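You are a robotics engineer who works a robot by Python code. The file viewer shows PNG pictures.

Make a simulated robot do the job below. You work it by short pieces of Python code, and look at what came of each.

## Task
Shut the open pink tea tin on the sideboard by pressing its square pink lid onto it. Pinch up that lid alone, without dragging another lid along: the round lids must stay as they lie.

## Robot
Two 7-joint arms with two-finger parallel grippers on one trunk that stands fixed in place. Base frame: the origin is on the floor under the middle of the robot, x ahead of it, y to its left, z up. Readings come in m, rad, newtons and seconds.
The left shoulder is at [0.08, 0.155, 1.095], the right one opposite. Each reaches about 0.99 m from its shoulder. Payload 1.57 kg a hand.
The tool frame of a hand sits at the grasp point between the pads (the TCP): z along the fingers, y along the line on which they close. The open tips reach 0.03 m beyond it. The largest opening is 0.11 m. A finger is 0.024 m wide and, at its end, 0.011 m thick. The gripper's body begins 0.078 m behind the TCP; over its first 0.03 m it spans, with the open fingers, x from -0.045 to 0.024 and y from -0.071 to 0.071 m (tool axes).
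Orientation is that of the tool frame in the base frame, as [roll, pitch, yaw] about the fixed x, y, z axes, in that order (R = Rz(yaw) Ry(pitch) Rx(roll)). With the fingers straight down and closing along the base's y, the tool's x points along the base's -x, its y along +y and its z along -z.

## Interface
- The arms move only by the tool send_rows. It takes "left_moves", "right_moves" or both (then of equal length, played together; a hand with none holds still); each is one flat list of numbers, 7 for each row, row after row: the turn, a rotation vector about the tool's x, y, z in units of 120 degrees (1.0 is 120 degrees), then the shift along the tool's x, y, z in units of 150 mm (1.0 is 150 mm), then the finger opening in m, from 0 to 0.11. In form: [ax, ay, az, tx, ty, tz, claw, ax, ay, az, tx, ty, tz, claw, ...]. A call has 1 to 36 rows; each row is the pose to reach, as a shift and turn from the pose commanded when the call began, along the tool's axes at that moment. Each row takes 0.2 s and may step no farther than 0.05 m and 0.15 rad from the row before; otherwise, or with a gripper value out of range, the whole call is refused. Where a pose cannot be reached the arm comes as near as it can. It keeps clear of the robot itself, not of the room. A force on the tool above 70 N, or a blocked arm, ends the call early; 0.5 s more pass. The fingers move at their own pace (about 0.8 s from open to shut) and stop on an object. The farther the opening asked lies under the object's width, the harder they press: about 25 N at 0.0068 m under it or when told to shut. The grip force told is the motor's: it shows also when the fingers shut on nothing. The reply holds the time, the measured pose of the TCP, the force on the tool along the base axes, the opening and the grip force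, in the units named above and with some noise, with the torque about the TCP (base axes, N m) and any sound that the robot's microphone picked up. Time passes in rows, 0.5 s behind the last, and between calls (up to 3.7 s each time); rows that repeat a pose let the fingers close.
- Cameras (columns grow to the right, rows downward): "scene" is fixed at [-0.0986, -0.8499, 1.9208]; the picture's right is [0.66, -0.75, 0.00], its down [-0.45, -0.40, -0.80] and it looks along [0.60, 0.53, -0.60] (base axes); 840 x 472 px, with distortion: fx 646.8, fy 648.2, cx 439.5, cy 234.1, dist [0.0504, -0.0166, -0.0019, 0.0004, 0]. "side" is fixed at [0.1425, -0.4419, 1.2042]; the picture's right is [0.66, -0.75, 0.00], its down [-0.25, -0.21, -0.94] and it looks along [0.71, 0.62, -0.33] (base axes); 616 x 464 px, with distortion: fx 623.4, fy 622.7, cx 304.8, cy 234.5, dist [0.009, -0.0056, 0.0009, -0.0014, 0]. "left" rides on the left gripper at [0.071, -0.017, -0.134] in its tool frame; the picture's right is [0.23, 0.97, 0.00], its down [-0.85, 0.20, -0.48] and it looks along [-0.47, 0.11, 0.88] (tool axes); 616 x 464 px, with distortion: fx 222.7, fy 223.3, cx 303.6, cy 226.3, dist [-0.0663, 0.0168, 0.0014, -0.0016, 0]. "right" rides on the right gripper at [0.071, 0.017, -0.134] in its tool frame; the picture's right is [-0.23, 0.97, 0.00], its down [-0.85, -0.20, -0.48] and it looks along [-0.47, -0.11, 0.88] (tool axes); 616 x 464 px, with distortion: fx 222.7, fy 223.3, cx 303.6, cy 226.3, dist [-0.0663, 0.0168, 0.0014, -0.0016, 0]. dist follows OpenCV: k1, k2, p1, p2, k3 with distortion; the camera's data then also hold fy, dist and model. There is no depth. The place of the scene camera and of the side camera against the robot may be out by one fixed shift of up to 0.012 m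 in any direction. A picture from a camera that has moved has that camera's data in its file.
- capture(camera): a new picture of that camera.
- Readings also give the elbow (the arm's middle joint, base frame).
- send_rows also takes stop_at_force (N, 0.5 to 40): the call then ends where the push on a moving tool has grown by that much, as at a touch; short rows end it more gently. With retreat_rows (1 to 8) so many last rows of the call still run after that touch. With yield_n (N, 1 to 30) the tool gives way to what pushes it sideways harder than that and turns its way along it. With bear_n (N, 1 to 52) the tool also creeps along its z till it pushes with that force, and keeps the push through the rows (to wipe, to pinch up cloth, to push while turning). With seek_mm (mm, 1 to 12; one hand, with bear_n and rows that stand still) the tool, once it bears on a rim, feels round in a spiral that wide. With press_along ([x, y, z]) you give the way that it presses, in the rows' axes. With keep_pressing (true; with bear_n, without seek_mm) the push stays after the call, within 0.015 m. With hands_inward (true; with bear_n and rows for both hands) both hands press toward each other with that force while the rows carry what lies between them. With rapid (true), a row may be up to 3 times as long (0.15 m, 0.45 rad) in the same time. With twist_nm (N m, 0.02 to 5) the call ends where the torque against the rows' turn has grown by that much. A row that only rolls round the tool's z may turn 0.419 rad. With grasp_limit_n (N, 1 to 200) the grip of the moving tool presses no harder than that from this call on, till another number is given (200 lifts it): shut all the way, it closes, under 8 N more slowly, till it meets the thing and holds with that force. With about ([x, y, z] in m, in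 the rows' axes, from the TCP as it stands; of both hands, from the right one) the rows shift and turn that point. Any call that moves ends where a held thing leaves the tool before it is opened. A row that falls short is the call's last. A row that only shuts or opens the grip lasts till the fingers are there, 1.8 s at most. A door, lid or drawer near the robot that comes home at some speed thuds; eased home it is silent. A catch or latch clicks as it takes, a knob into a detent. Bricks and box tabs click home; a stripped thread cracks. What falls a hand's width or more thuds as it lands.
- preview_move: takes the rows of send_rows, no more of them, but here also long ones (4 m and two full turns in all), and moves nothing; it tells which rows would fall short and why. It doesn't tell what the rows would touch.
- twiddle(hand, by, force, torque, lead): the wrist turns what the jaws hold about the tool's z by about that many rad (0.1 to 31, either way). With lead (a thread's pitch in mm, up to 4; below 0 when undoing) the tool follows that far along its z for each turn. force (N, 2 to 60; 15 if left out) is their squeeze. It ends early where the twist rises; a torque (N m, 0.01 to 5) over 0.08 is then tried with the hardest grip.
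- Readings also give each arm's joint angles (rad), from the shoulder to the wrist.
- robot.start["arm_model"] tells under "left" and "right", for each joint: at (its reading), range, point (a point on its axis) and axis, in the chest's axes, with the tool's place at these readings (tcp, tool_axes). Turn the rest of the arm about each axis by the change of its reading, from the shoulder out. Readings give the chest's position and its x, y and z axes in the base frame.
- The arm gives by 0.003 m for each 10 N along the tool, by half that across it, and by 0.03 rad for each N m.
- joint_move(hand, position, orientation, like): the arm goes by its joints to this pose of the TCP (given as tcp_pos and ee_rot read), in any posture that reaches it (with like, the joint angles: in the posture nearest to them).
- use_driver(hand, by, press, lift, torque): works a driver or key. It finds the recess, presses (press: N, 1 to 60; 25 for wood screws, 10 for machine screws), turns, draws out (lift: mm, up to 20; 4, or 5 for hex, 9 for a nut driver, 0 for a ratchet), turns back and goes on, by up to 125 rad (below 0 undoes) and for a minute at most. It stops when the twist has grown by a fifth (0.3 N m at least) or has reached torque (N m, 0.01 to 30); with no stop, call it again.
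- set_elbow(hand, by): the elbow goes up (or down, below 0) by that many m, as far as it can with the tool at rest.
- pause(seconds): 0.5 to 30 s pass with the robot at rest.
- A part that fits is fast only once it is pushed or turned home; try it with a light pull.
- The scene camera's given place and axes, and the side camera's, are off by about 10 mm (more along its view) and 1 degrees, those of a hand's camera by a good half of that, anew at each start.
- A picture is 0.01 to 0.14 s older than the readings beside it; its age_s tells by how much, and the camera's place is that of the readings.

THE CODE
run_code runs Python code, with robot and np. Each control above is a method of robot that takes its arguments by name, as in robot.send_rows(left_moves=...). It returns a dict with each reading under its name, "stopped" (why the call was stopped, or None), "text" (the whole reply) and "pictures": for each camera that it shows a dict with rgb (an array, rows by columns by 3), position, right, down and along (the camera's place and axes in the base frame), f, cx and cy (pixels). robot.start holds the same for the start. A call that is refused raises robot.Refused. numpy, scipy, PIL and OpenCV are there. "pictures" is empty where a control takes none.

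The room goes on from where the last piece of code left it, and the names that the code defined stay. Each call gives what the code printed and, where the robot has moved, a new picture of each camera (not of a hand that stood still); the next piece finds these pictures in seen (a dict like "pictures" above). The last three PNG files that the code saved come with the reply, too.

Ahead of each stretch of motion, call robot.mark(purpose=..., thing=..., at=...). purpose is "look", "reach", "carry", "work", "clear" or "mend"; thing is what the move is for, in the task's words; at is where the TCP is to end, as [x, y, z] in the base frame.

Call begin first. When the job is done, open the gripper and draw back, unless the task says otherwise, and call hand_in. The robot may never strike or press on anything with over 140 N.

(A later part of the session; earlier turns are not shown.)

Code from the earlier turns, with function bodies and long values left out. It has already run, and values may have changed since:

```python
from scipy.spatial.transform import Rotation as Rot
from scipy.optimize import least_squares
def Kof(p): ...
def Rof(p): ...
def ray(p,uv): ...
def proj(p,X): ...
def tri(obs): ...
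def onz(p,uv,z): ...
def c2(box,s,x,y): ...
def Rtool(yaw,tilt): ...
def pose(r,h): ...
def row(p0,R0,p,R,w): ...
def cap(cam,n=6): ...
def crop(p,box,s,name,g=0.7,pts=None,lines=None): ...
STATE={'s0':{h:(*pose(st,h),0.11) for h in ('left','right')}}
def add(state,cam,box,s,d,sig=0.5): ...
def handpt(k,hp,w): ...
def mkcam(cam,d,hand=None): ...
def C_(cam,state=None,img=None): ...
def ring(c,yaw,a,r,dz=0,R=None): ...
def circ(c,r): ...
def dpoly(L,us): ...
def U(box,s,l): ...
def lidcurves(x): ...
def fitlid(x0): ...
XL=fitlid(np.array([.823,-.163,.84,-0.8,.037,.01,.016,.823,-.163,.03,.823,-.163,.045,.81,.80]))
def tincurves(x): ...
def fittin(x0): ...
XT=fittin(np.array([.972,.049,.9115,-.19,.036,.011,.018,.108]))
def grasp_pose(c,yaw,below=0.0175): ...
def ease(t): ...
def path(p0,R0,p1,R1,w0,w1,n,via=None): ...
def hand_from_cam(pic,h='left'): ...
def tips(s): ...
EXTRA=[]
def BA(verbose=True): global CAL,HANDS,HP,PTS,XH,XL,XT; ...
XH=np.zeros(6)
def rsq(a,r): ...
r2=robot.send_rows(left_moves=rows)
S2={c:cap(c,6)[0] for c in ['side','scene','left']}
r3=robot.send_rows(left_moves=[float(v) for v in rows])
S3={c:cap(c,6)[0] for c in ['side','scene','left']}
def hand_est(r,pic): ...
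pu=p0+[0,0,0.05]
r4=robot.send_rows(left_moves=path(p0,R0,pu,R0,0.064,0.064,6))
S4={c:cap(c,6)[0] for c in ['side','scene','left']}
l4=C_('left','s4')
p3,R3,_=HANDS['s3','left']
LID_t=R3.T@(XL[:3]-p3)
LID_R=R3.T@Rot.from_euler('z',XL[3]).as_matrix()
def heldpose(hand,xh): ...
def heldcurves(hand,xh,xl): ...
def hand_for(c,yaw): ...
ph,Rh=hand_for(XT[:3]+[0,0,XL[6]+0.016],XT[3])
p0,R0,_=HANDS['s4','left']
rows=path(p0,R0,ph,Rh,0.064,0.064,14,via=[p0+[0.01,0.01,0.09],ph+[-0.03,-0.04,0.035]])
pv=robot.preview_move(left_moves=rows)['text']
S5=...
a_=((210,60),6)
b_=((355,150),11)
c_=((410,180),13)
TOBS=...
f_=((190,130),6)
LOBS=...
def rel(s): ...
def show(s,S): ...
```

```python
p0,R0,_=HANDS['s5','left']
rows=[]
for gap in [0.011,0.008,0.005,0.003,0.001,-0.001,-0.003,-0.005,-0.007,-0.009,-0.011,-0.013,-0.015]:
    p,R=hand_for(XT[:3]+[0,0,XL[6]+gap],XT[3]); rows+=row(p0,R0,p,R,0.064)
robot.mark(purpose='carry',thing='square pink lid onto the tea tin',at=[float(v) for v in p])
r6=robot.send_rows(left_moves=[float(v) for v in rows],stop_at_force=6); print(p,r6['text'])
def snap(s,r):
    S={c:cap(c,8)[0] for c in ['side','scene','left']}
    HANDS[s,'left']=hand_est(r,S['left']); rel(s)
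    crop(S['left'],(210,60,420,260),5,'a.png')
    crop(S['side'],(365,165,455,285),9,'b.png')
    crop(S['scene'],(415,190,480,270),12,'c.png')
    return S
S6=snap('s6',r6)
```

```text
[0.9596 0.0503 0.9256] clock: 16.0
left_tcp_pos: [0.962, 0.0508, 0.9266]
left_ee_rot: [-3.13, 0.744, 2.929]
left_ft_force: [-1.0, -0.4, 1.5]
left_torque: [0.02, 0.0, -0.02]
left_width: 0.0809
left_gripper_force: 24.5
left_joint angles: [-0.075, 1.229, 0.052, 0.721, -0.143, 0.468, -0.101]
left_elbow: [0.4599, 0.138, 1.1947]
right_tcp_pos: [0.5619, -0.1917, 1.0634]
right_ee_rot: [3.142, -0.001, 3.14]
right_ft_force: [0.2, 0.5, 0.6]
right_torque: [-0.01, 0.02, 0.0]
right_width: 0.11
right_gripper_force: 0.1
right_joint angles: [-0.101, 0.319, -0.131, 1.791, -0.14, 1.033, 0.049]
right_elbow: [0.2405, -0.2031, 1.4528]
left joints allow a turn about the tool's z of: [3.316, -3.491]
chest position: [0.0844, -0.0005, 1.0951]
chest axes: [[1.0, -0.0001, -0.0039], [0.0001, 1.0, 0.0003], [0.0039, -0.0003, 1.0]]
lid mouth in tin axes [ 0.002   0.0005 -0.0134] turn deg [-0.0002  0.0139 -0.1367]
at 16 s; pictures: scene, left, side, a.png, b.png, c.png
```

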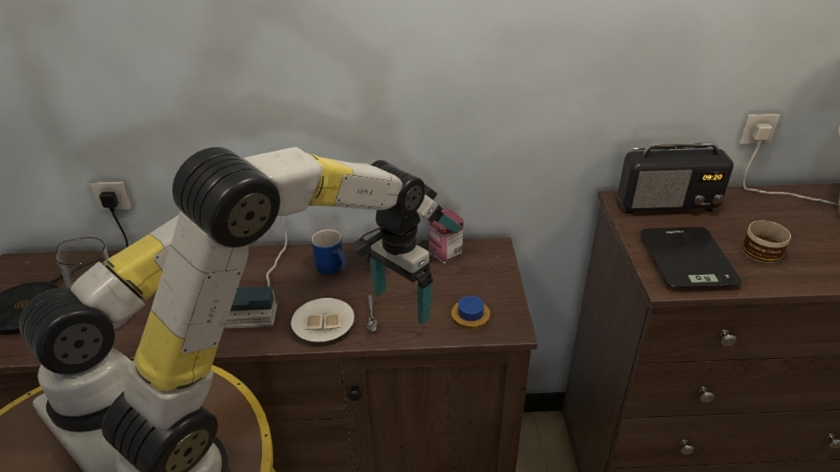

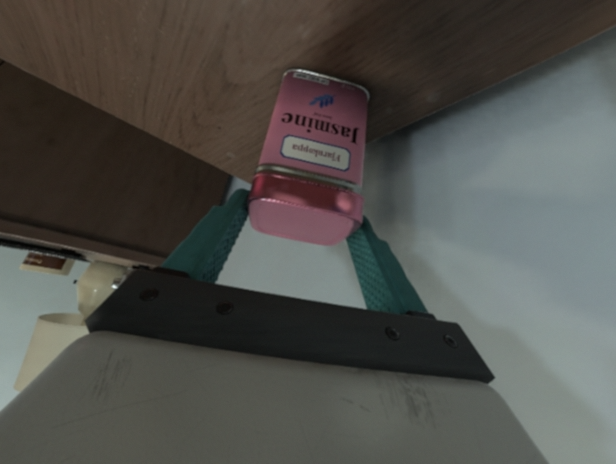

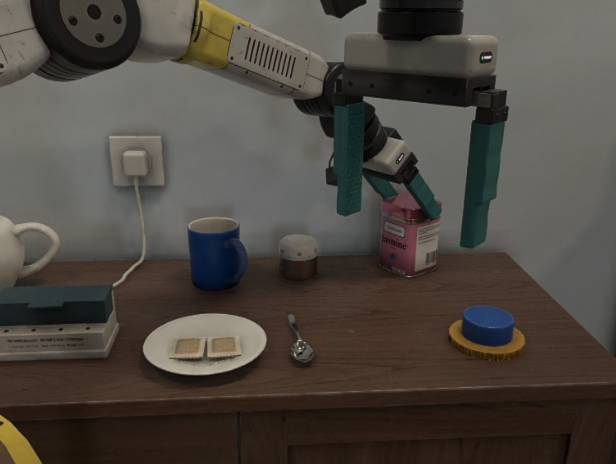

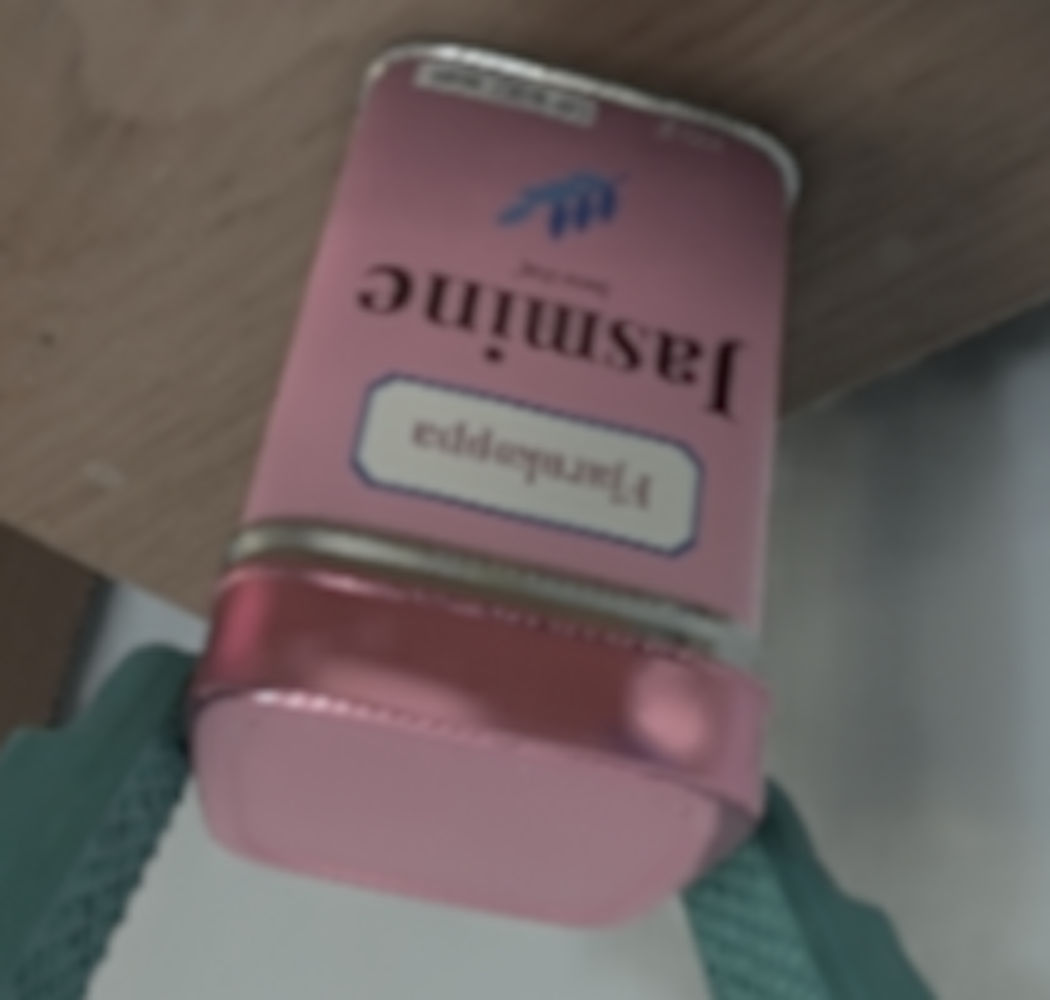

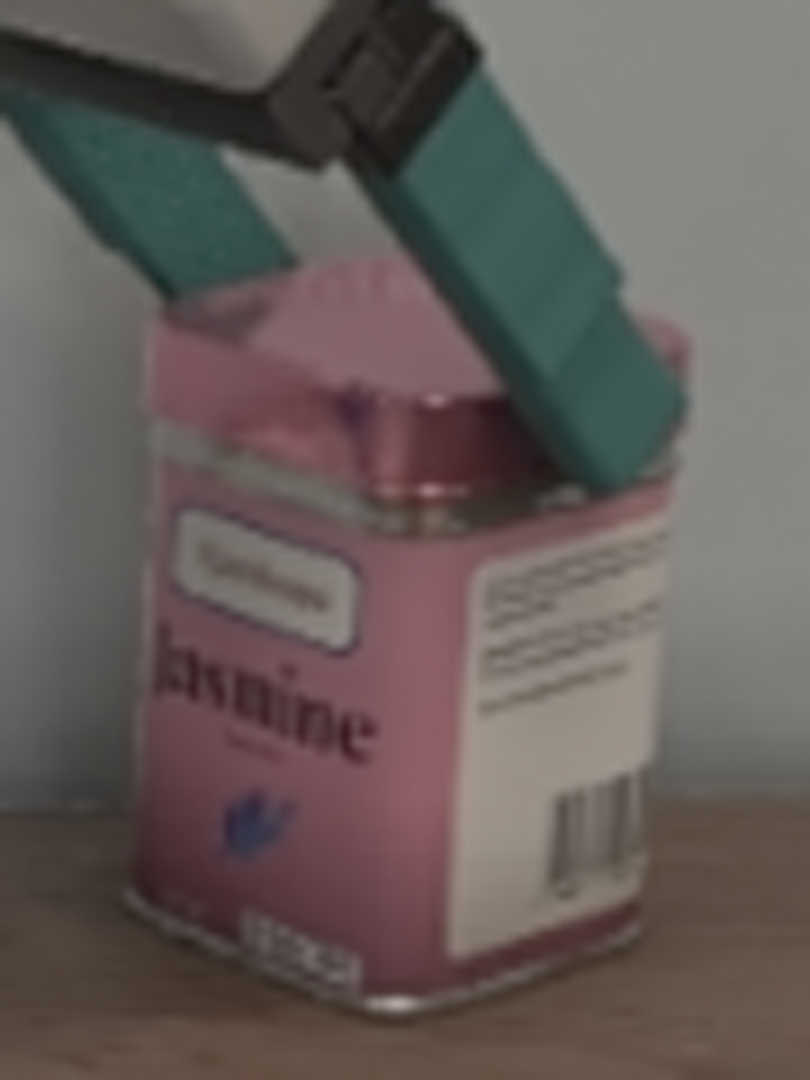

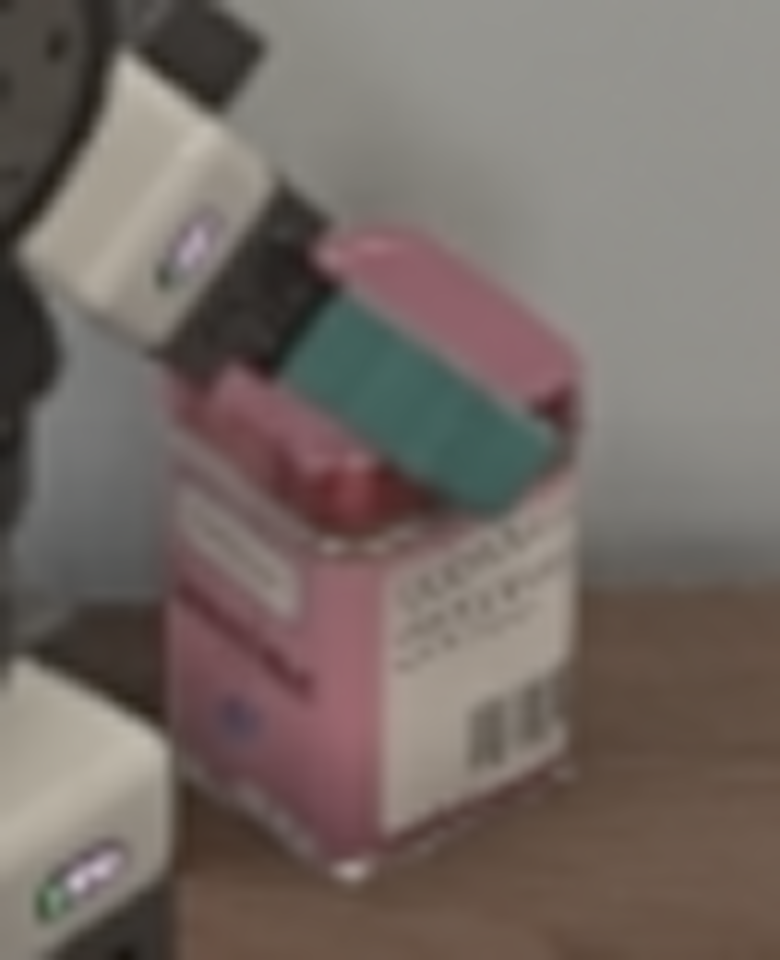

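```python
p0,R0,_=HANDS['s6','left']
fwT=np.array([np.cos(XT[3]),np.sin(XT[3]),0])
rows=[]
for i in range(1,12): rows+=row(p0,R0,p0+[0,0,-0.001*i]+fwT*0.0001*i,R0,0.064)
robot.mark(purpose='work',thing='square pink lid onto the tea tin',at=[float(v) for v in p0-[0,0,0.003]])
r7=robot.send_rows(left_moves=[float(v) for v in rows],stop_at_force=28); print(r7['stopped'],r7['text'])
S7=snap('s7',r7)
```

```text
None clock: 18.5
left_tcp_pos: [0.9616, 0.0516, 0.9247]
left_ee_rot: [-3.134, 0.754, 2.927]
left_ft_force: [-2.7, -1.5, 15.4]
left_torque: [0.03, 0.0, -0.02]
left_width: 0.0809
left_gripper_force: 24.3
left_joint angles: [-0.075, 1.234, 0.051, 0.721, -0.143, 0.456, -0.101]
left_elbow: [0.4608, 0.1408, 1.1921]
right_tcp_pos: [0.5618, -0.1918, 1.0634]
right_ee_rot: [3.142, -0.001, 3.14]
right_ft_force: [-0.2, -0.4, -0.6]
right_torque: [0.0, 0.01, 0.01]
right_width: 0.11
right_gripper_force: 0.0
right_joint angles: [-0.101, 0.323, -0.129, 1.787, -0.138, 1.035, 0.049]
right_elbow: [0.2387, -0.2003, 1.453]
left joints allow a turn about the tool's z of: [3.316, -3.491]
chest position: [0.0832, -0.0009, 1.0944]
chest axes: [[1.0, -0.0001, -0.0027], [0.0001, 1.0, 0.0005], [0.0027, -0.0005, 1.0]]
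heard: snap
lid mouth in tin axes [ 0.0015  0.0013 -0.0147] turn deg [ 0.1367 -0.4929 -0.1042]
at 19 s; pictures: scene, side, a.png, b.png, c.png
```

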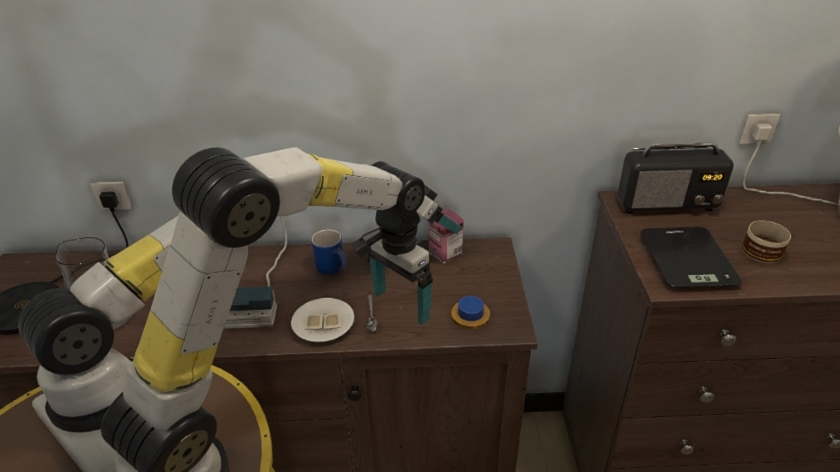

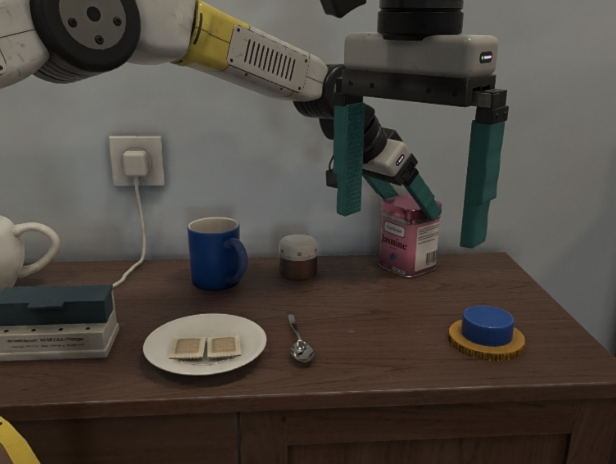

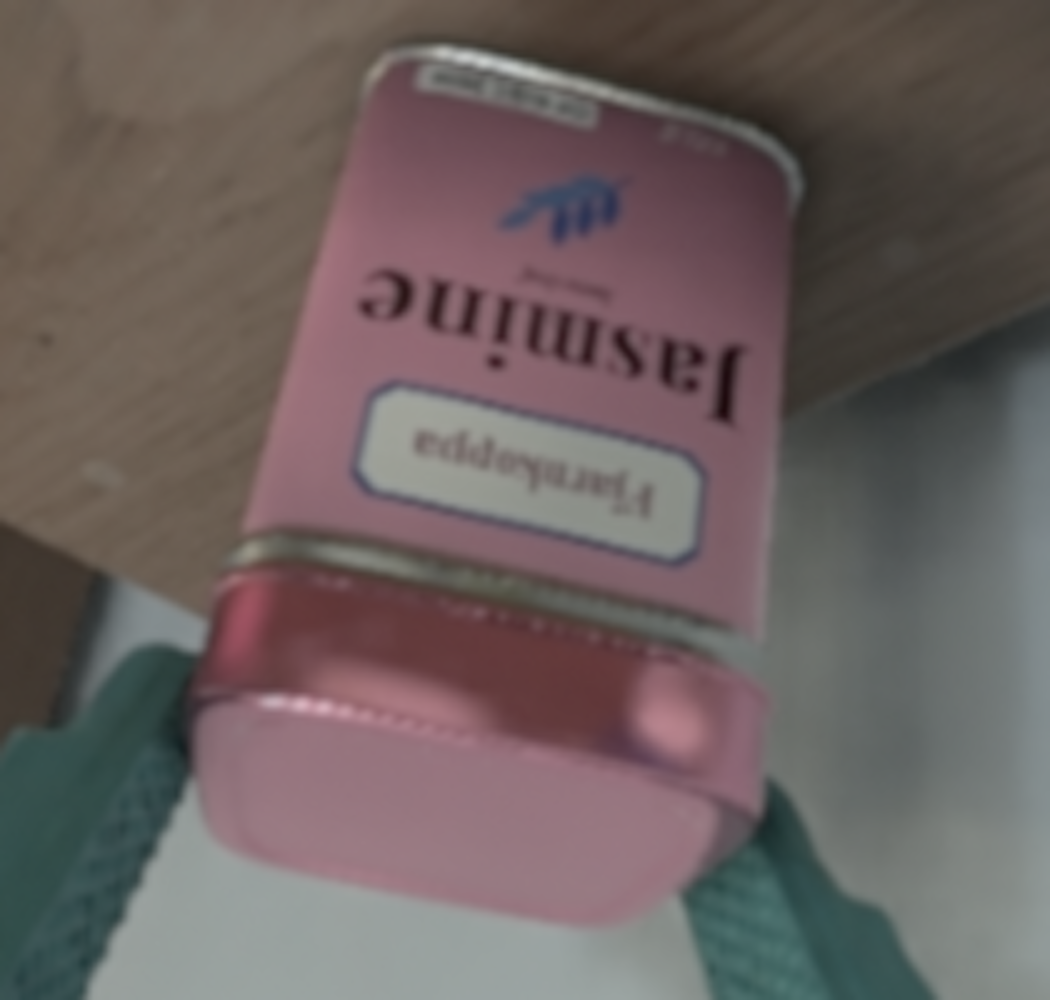

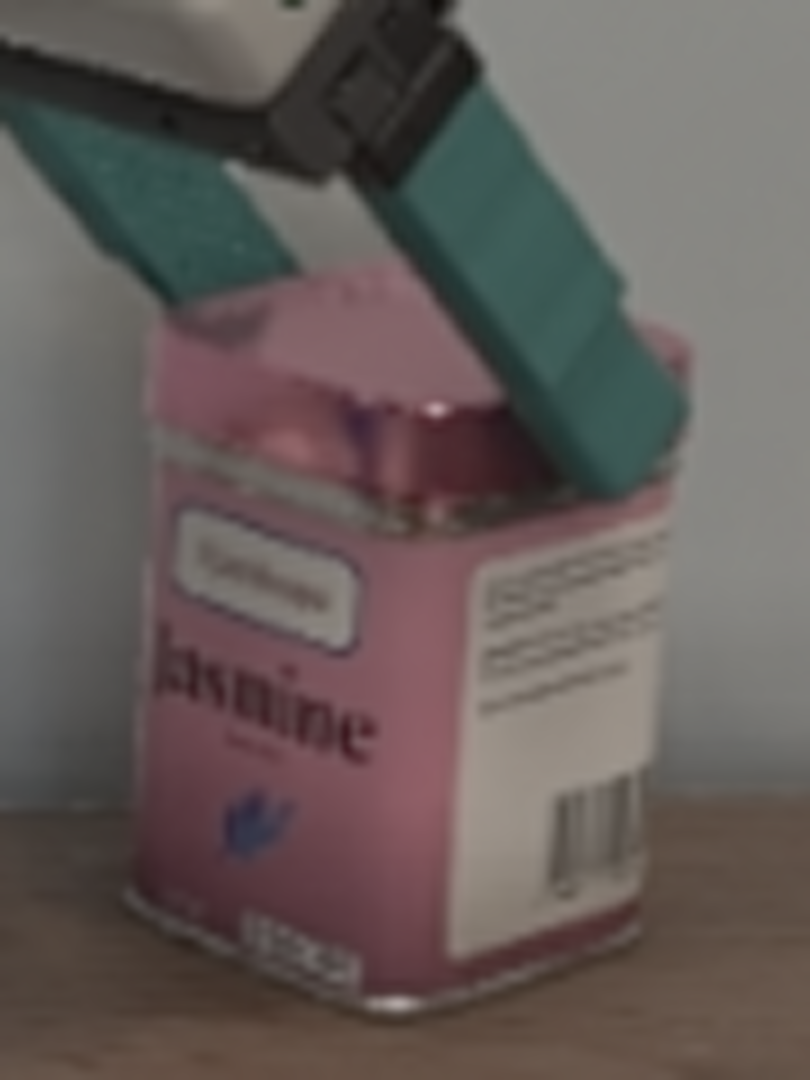

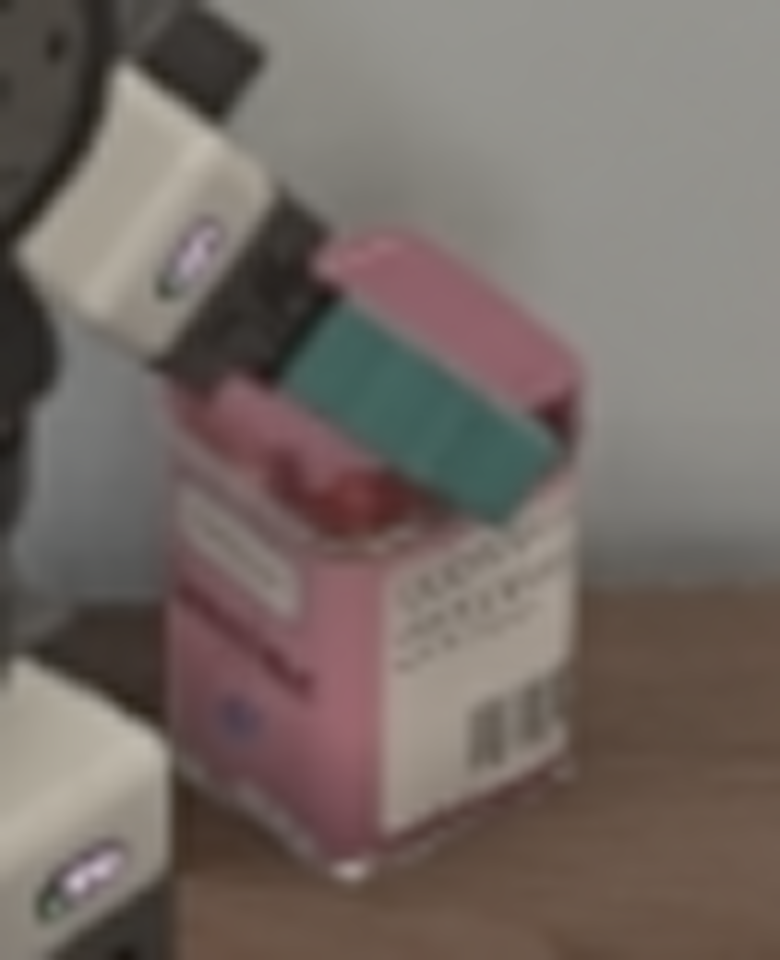

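```python
# inner depth of the lid = top of the blue lid (on which it lay) minus its lower edge
ob=[(C_('side'),U((430,240),9,[(300,675),(370,603),(480,590),(620,610),(720,665),(755,725),(680,775),(540,787),(400,752)])),(C_('left','s4'),U((190,130),6,[(505,165),(570,92),(700,66),(830,95),(920,160),(950,240),(900,305),(540,240)]))]
so=least_squares(lambda x:np.concatenate([dpoly(proj(c,circ(x[:3],x[3])),u) for c,u in ob]),[.827,-.162,.838,.031],x_scale=.01)
print('blue top',so.x,'inner depth',so.x[2]-(XL[2]-XL[6]))
p0,R0,_=HANDS['s7','left']
rows=[]
for dz in (0.003,0.006,0.009,0.011,0.013,0.014): rows+=row(p0,R0,p0+[0,0,dz]-fwT*min(dz,0.011)*0.15,R0,0.064)
robot.mark(purpose='work',thing='square pink lid: light pull to check the fit',at=[float(v) for v in p0+[0,0,0.004]])
r8=robot.send_rows(left_moves=[float(v) for v in rows]); print(r8['stopped'],r8['text'])
S8=snap('s8',r8)
```

```text
blue top [ 0.828  -0.1611  0.8383  0.0305] inner depth 0.014847049751783636
None clock: 19.9
left_tcp_pos: [0.9604, 0.0511, 0.9257]
left_ee_rot: [-3.133, 0.74, 2.927]
left_ft_force: [-0.2, 0.1, -3.1]
left_torque: [0.04, 0.04, 0.0]
left_width: 0.0809
left_gripper_force: 24.1
left_joint angles: [-0.077, 1.227, 0.049, 0.723, -0.141, 0.473, -0.098]
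left_elbow: [0.4613, 0.1372, 1.1933]
right_tcp_pos: [0.5621, -0.1916, 1.0633]
right_ee_rot: [3.142, -0.001, 3.14]
right_ft_force: [-0.3, -0.3, 0.9]
right_torque: [0.02, 0.02, -0.02]
right_width: 0.11
right_gripper_force: 0.1
right_joint angles: [-0.103, 0.318, -0.131, 1.792, -0.14, 1.033, 0.049]
right_elbow: [0.24, -0.1996, 1.451]
left joints allow a turn about the tool's z of: [3.316, -3.491]
chest position: [0.0845, -0.0011, 1.0952]
chest axes: [[1.0, 0.0001, -0.0042], [-0.0001, 1.0, 0.0003], [0.0042, -0.0003, 1.0]]
lid mouth in tin axes [ 0.0001  0.0007 -0.0139] turn deg [ 0.0442  0.3337 -0.1394]
at 20 s; pictures: scene, side, a.png, b.png, c.png
```

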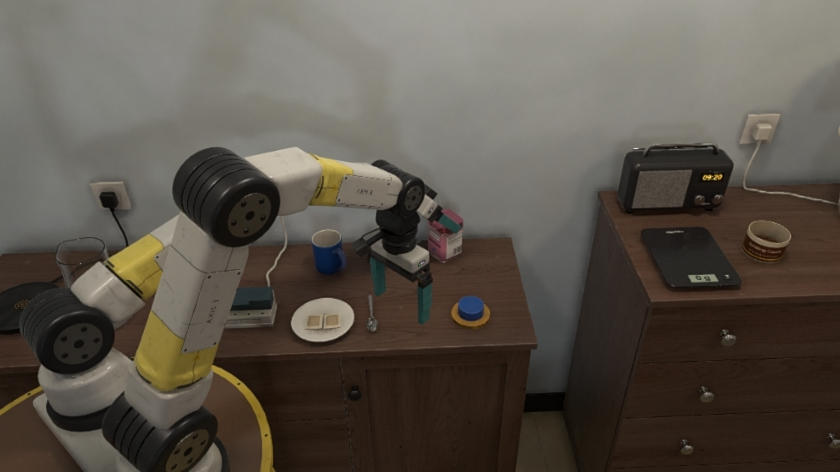

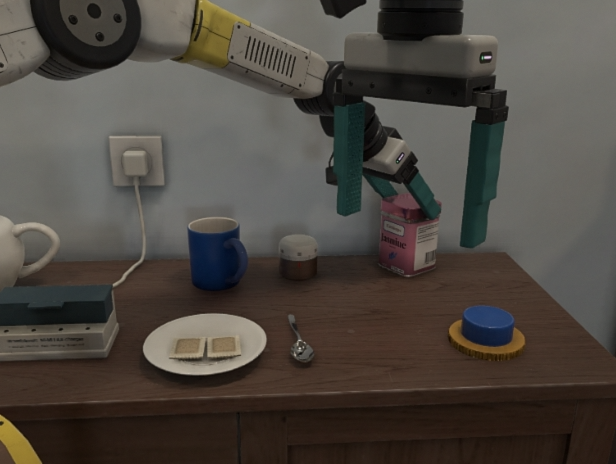

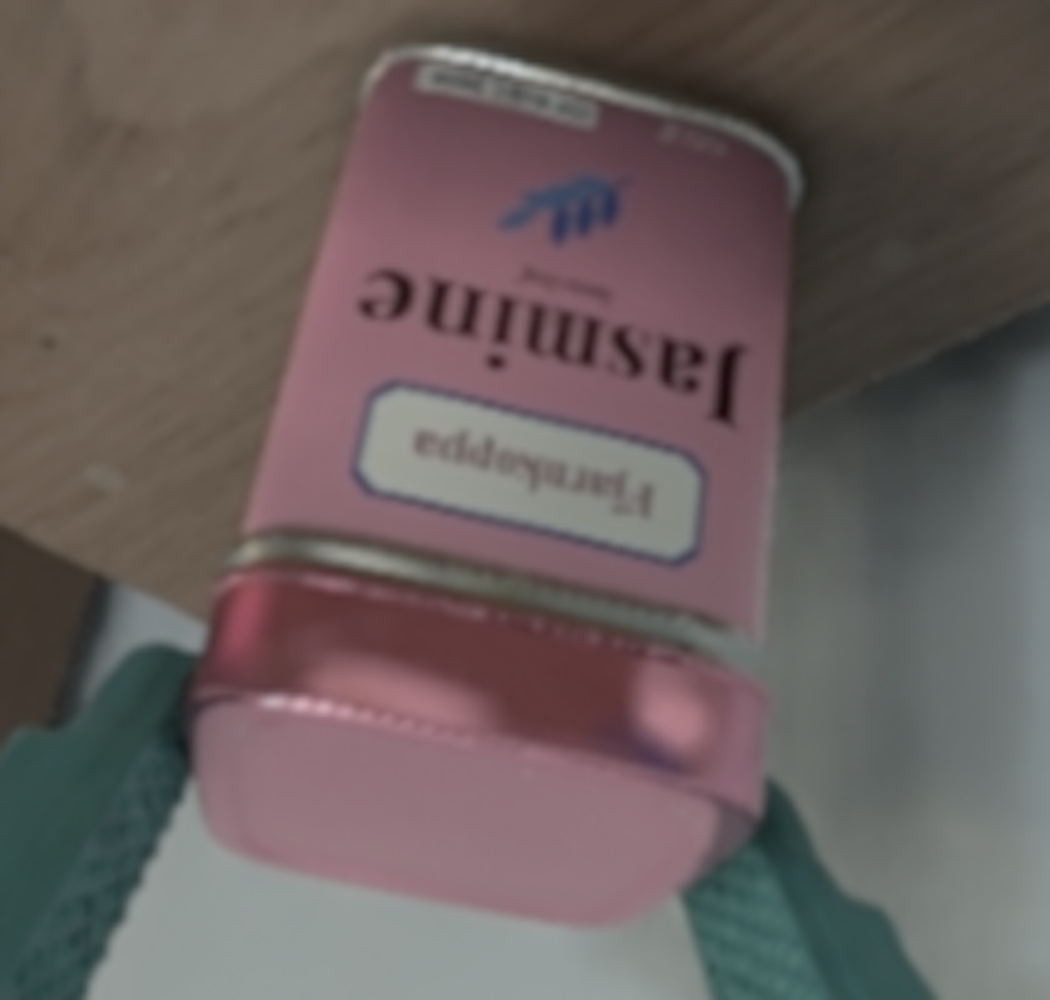

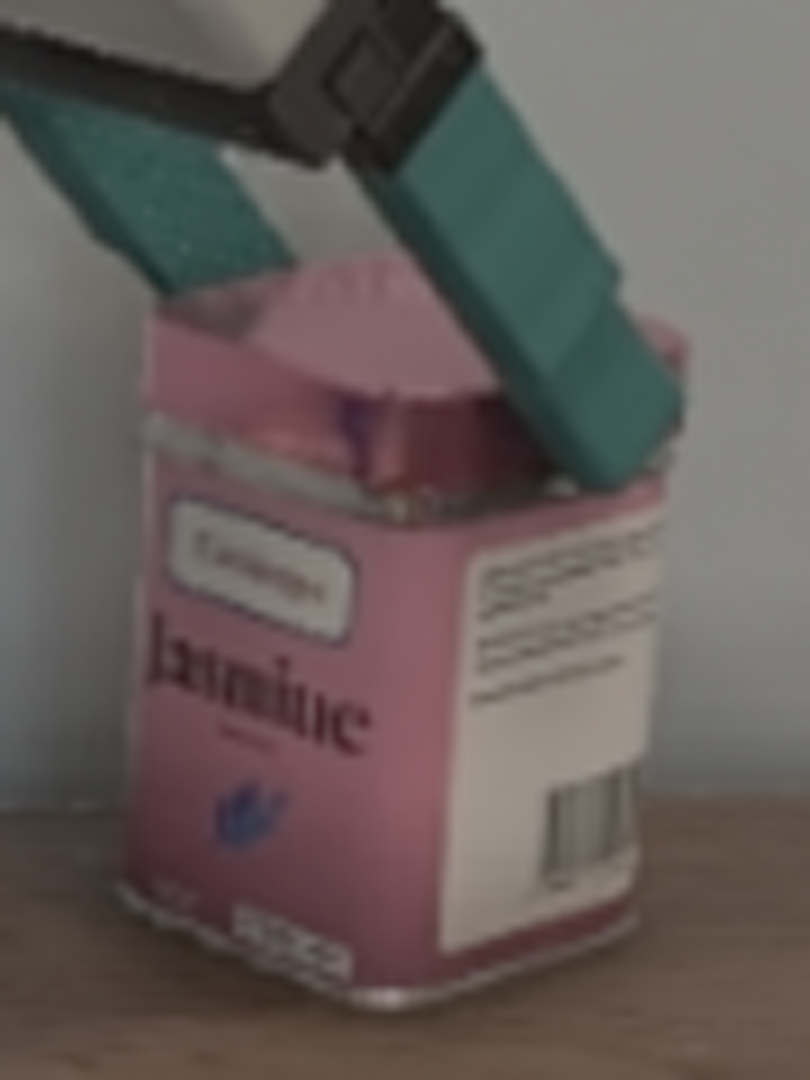

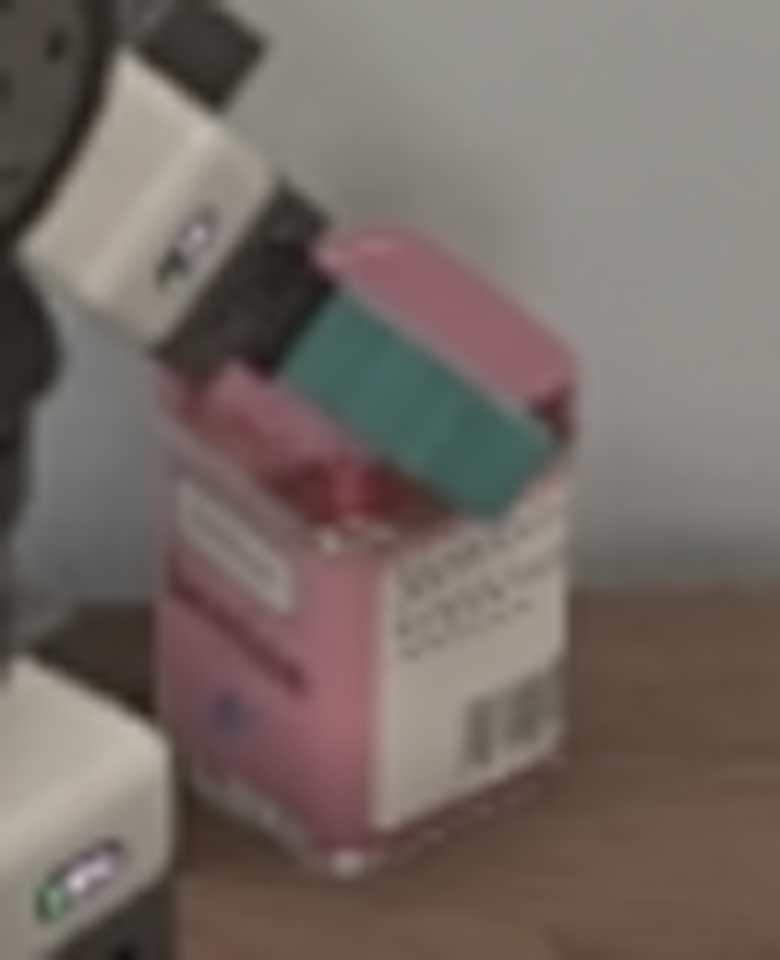

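```python
p0,R0,_=HANDS['s8','left']
rows=[]
for dz in (0.0015,0.003,0.0045): rows+=row(p0,R0,p0-[0,0,dz],R0,0.064)
robot.mark(purpose='carry',thing='shut pink tea tin',at=[float(v) for v in p0-[0,0,0.001]])
r9=robot.send_rows(left_moves=[float(v) for v in rows]); print(r9['stopped'],r9['text'][:260])
if r9['left_ft_force'][2]>-1:
    p0,R0=pose(r9,'left')
    pe=p0-0.11*R0[:,2]+[0,0,0.025]
    rows=row(p0,R0,p0,R0,0.096)+path(p0,R0,pe,R0,0.096,0.096,8)
    print(robot.preview_move(left_moves=[float(v) for v in rows])['text'])
    robot.mark(purpose='clear',thing='shut pink tea tin',at=[float(v) for v in pe])
    r10=robot.send_rows(left_moves=[0,0,0,0,0,0,0.096]); print(r10['text'][:260])
    if r10['left_width']>0.09:
        r11=robot.send_rows(left_moves=path(p0,R0,pe,R0,0.096,0.096,8)); print(r11['text'])
SF={c:cap(c,8)[0] for c in ['side','scene','left']}
crop(SF['left'],(230,100,400,270),6,'a.png')
crop(SF['side'],(360,180,540,370),6,'b.png',lines=[proj(C_('side'),lidcurves(XL)[k]) for k in('blue','ybot')])
crop(SF['scene'],(415,190,500,335),8,'c.png')
```

```text
None clock: 21.0
left_tcp_pos: [0.9613, 0.0516, 0.9257]
left_ee_rot: [-3.133, 0.745, 2.929]
left_ft_force: [-0.7, -0.8, 0.8]
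left_torque: [-0.03, -0.05, -0.02]
left_width: 0.0809
left_gripper_force: 24.0
left_joint angles: [-0.077, 1.227, 0.051, 0.73, -0.141, 0.461
every row is in reach
clock: 21.9
left_tcp_pos: [0.9608, 0.0526, 0.9249]
left_ee_rot: [-3.133, 0.743, 2.929]
left_ft_force: [0.0, -0.6, 0.2]
left_mean force: [-0.19, -0.24, 0.82]
left_torque: [-0.01, 0.0, 0.02]
left_width: 0.096
left_gripper_force: 0.1
left_joint angles: [-0.075, 1
clock: 24.0
left_tcp_pos: [0.8882, 0.0696, 1.0298]
left_ee_rot: [-3.133, 0.743, 2.929]
left_ft_force: [0.4, 0.3, -0.8]
left_torque: [-0.01, -0.04, 0.02]
left_width: 0.096
left_gripper_force: 0.1
left_joint angles: [-0.087, 0.845, 0.028, 1.203, -0.141, 0.372, -0.068]
left_elbow: [0.3985, 0.1633, 1.3272]
right_tcp_pos: [0.5621, -0.1916, 1.0633]
right_ee_rot: [3.142, -0.001, 3.14]
right_ft_force: [0.0, -0.6, 0.6]
right_torque: [0.01, 0.02, -0.01]
right_width: 0.11
right_gripper_force: 0.2
right_joint angles: [-0.101, 0.319, -0.129, 1.791, -0.14, 1.033, 0.049]
right_elbow: [0.2417, -0.2003, 1.4527]
left joints allow a turn about the tool's z of: [3.491, -3.84]
chest position: [0.084, -0.001, 1.0953]
chest axes: [[1.0, 0.0, -0.0038], [0.0, 1.0, 0.0002], [0.0038, -0.0002, 1.0]]
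at 24 s; pictures: scene, left, side, a.png, b.png, c.png
```

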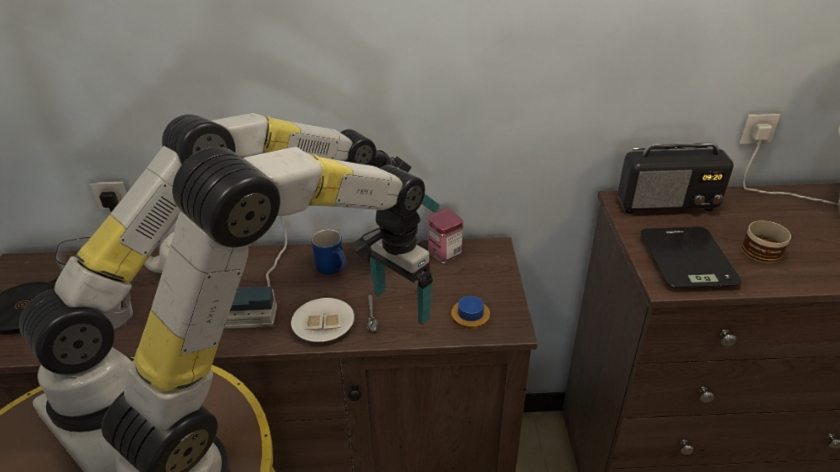

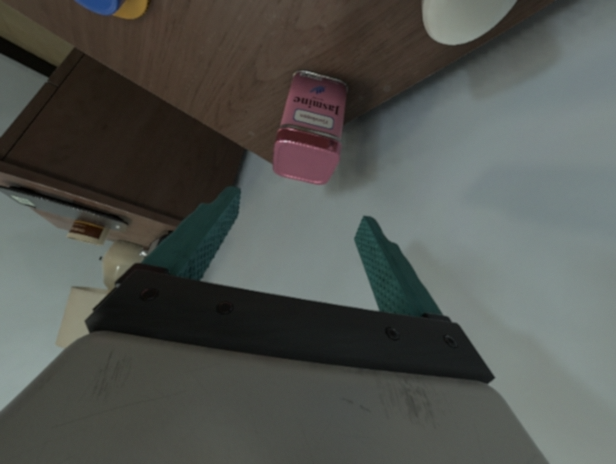

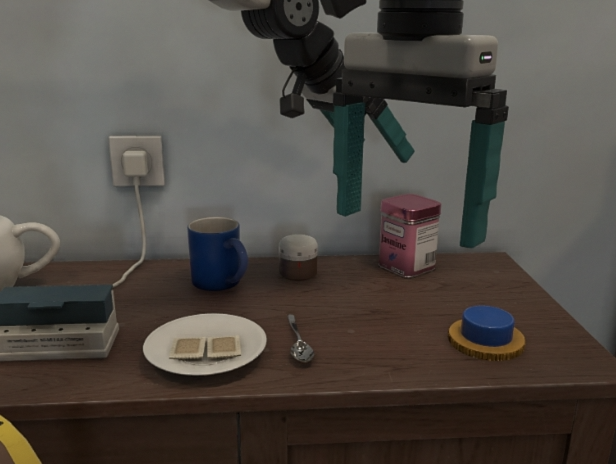

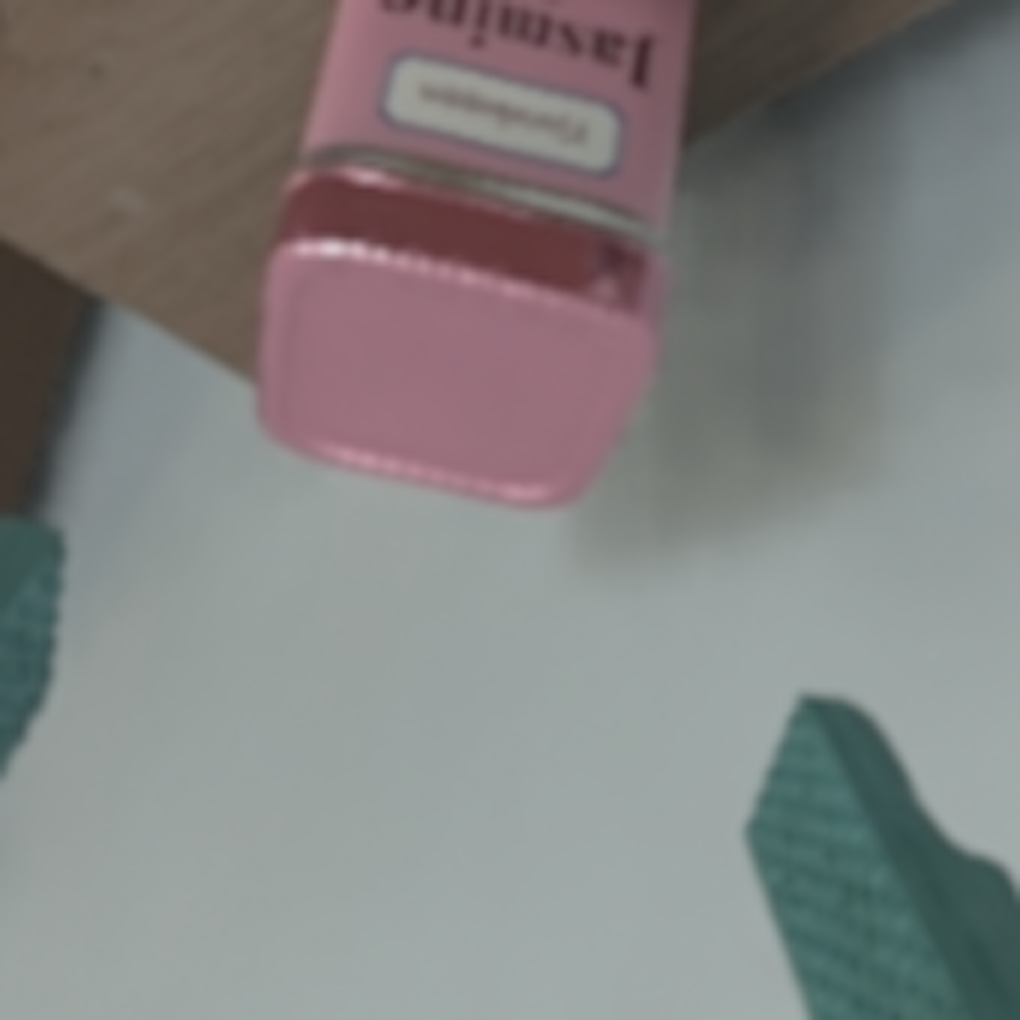

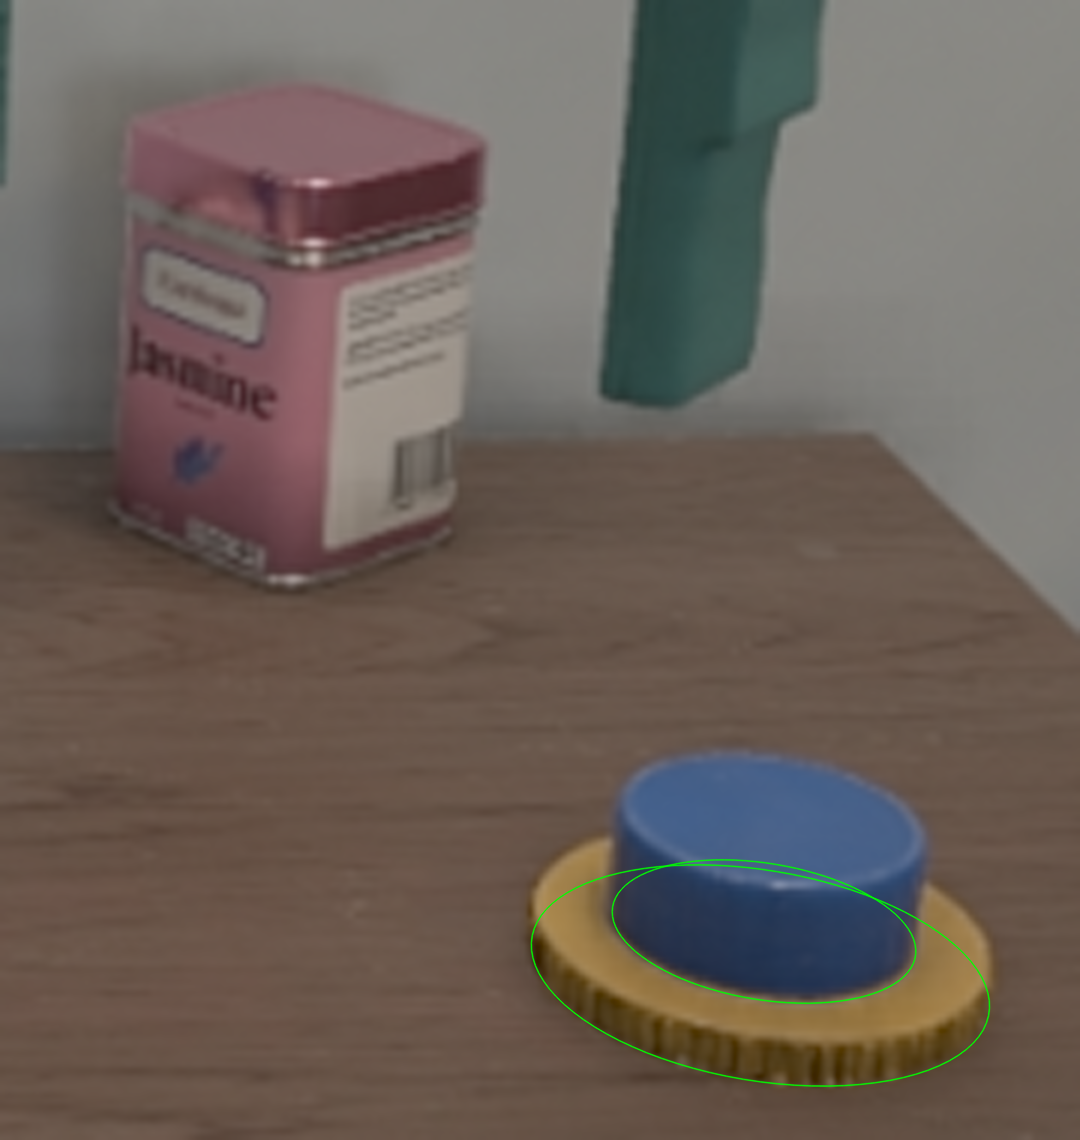

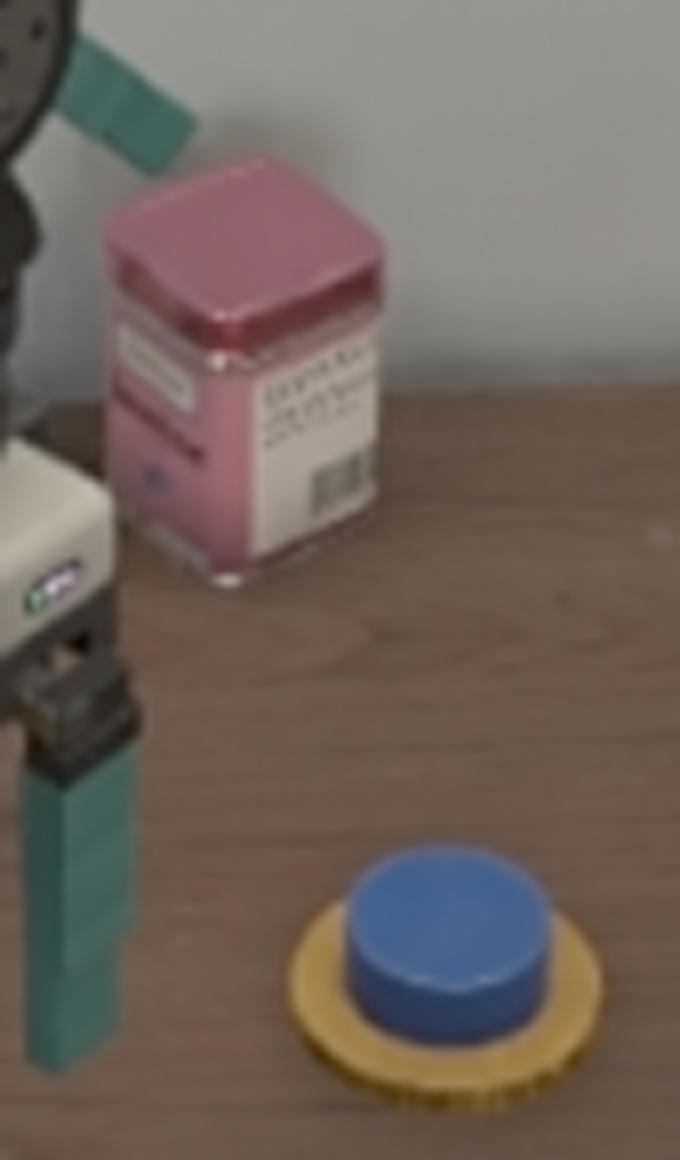

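Request:
hand_in()

```text
Handed in.
```

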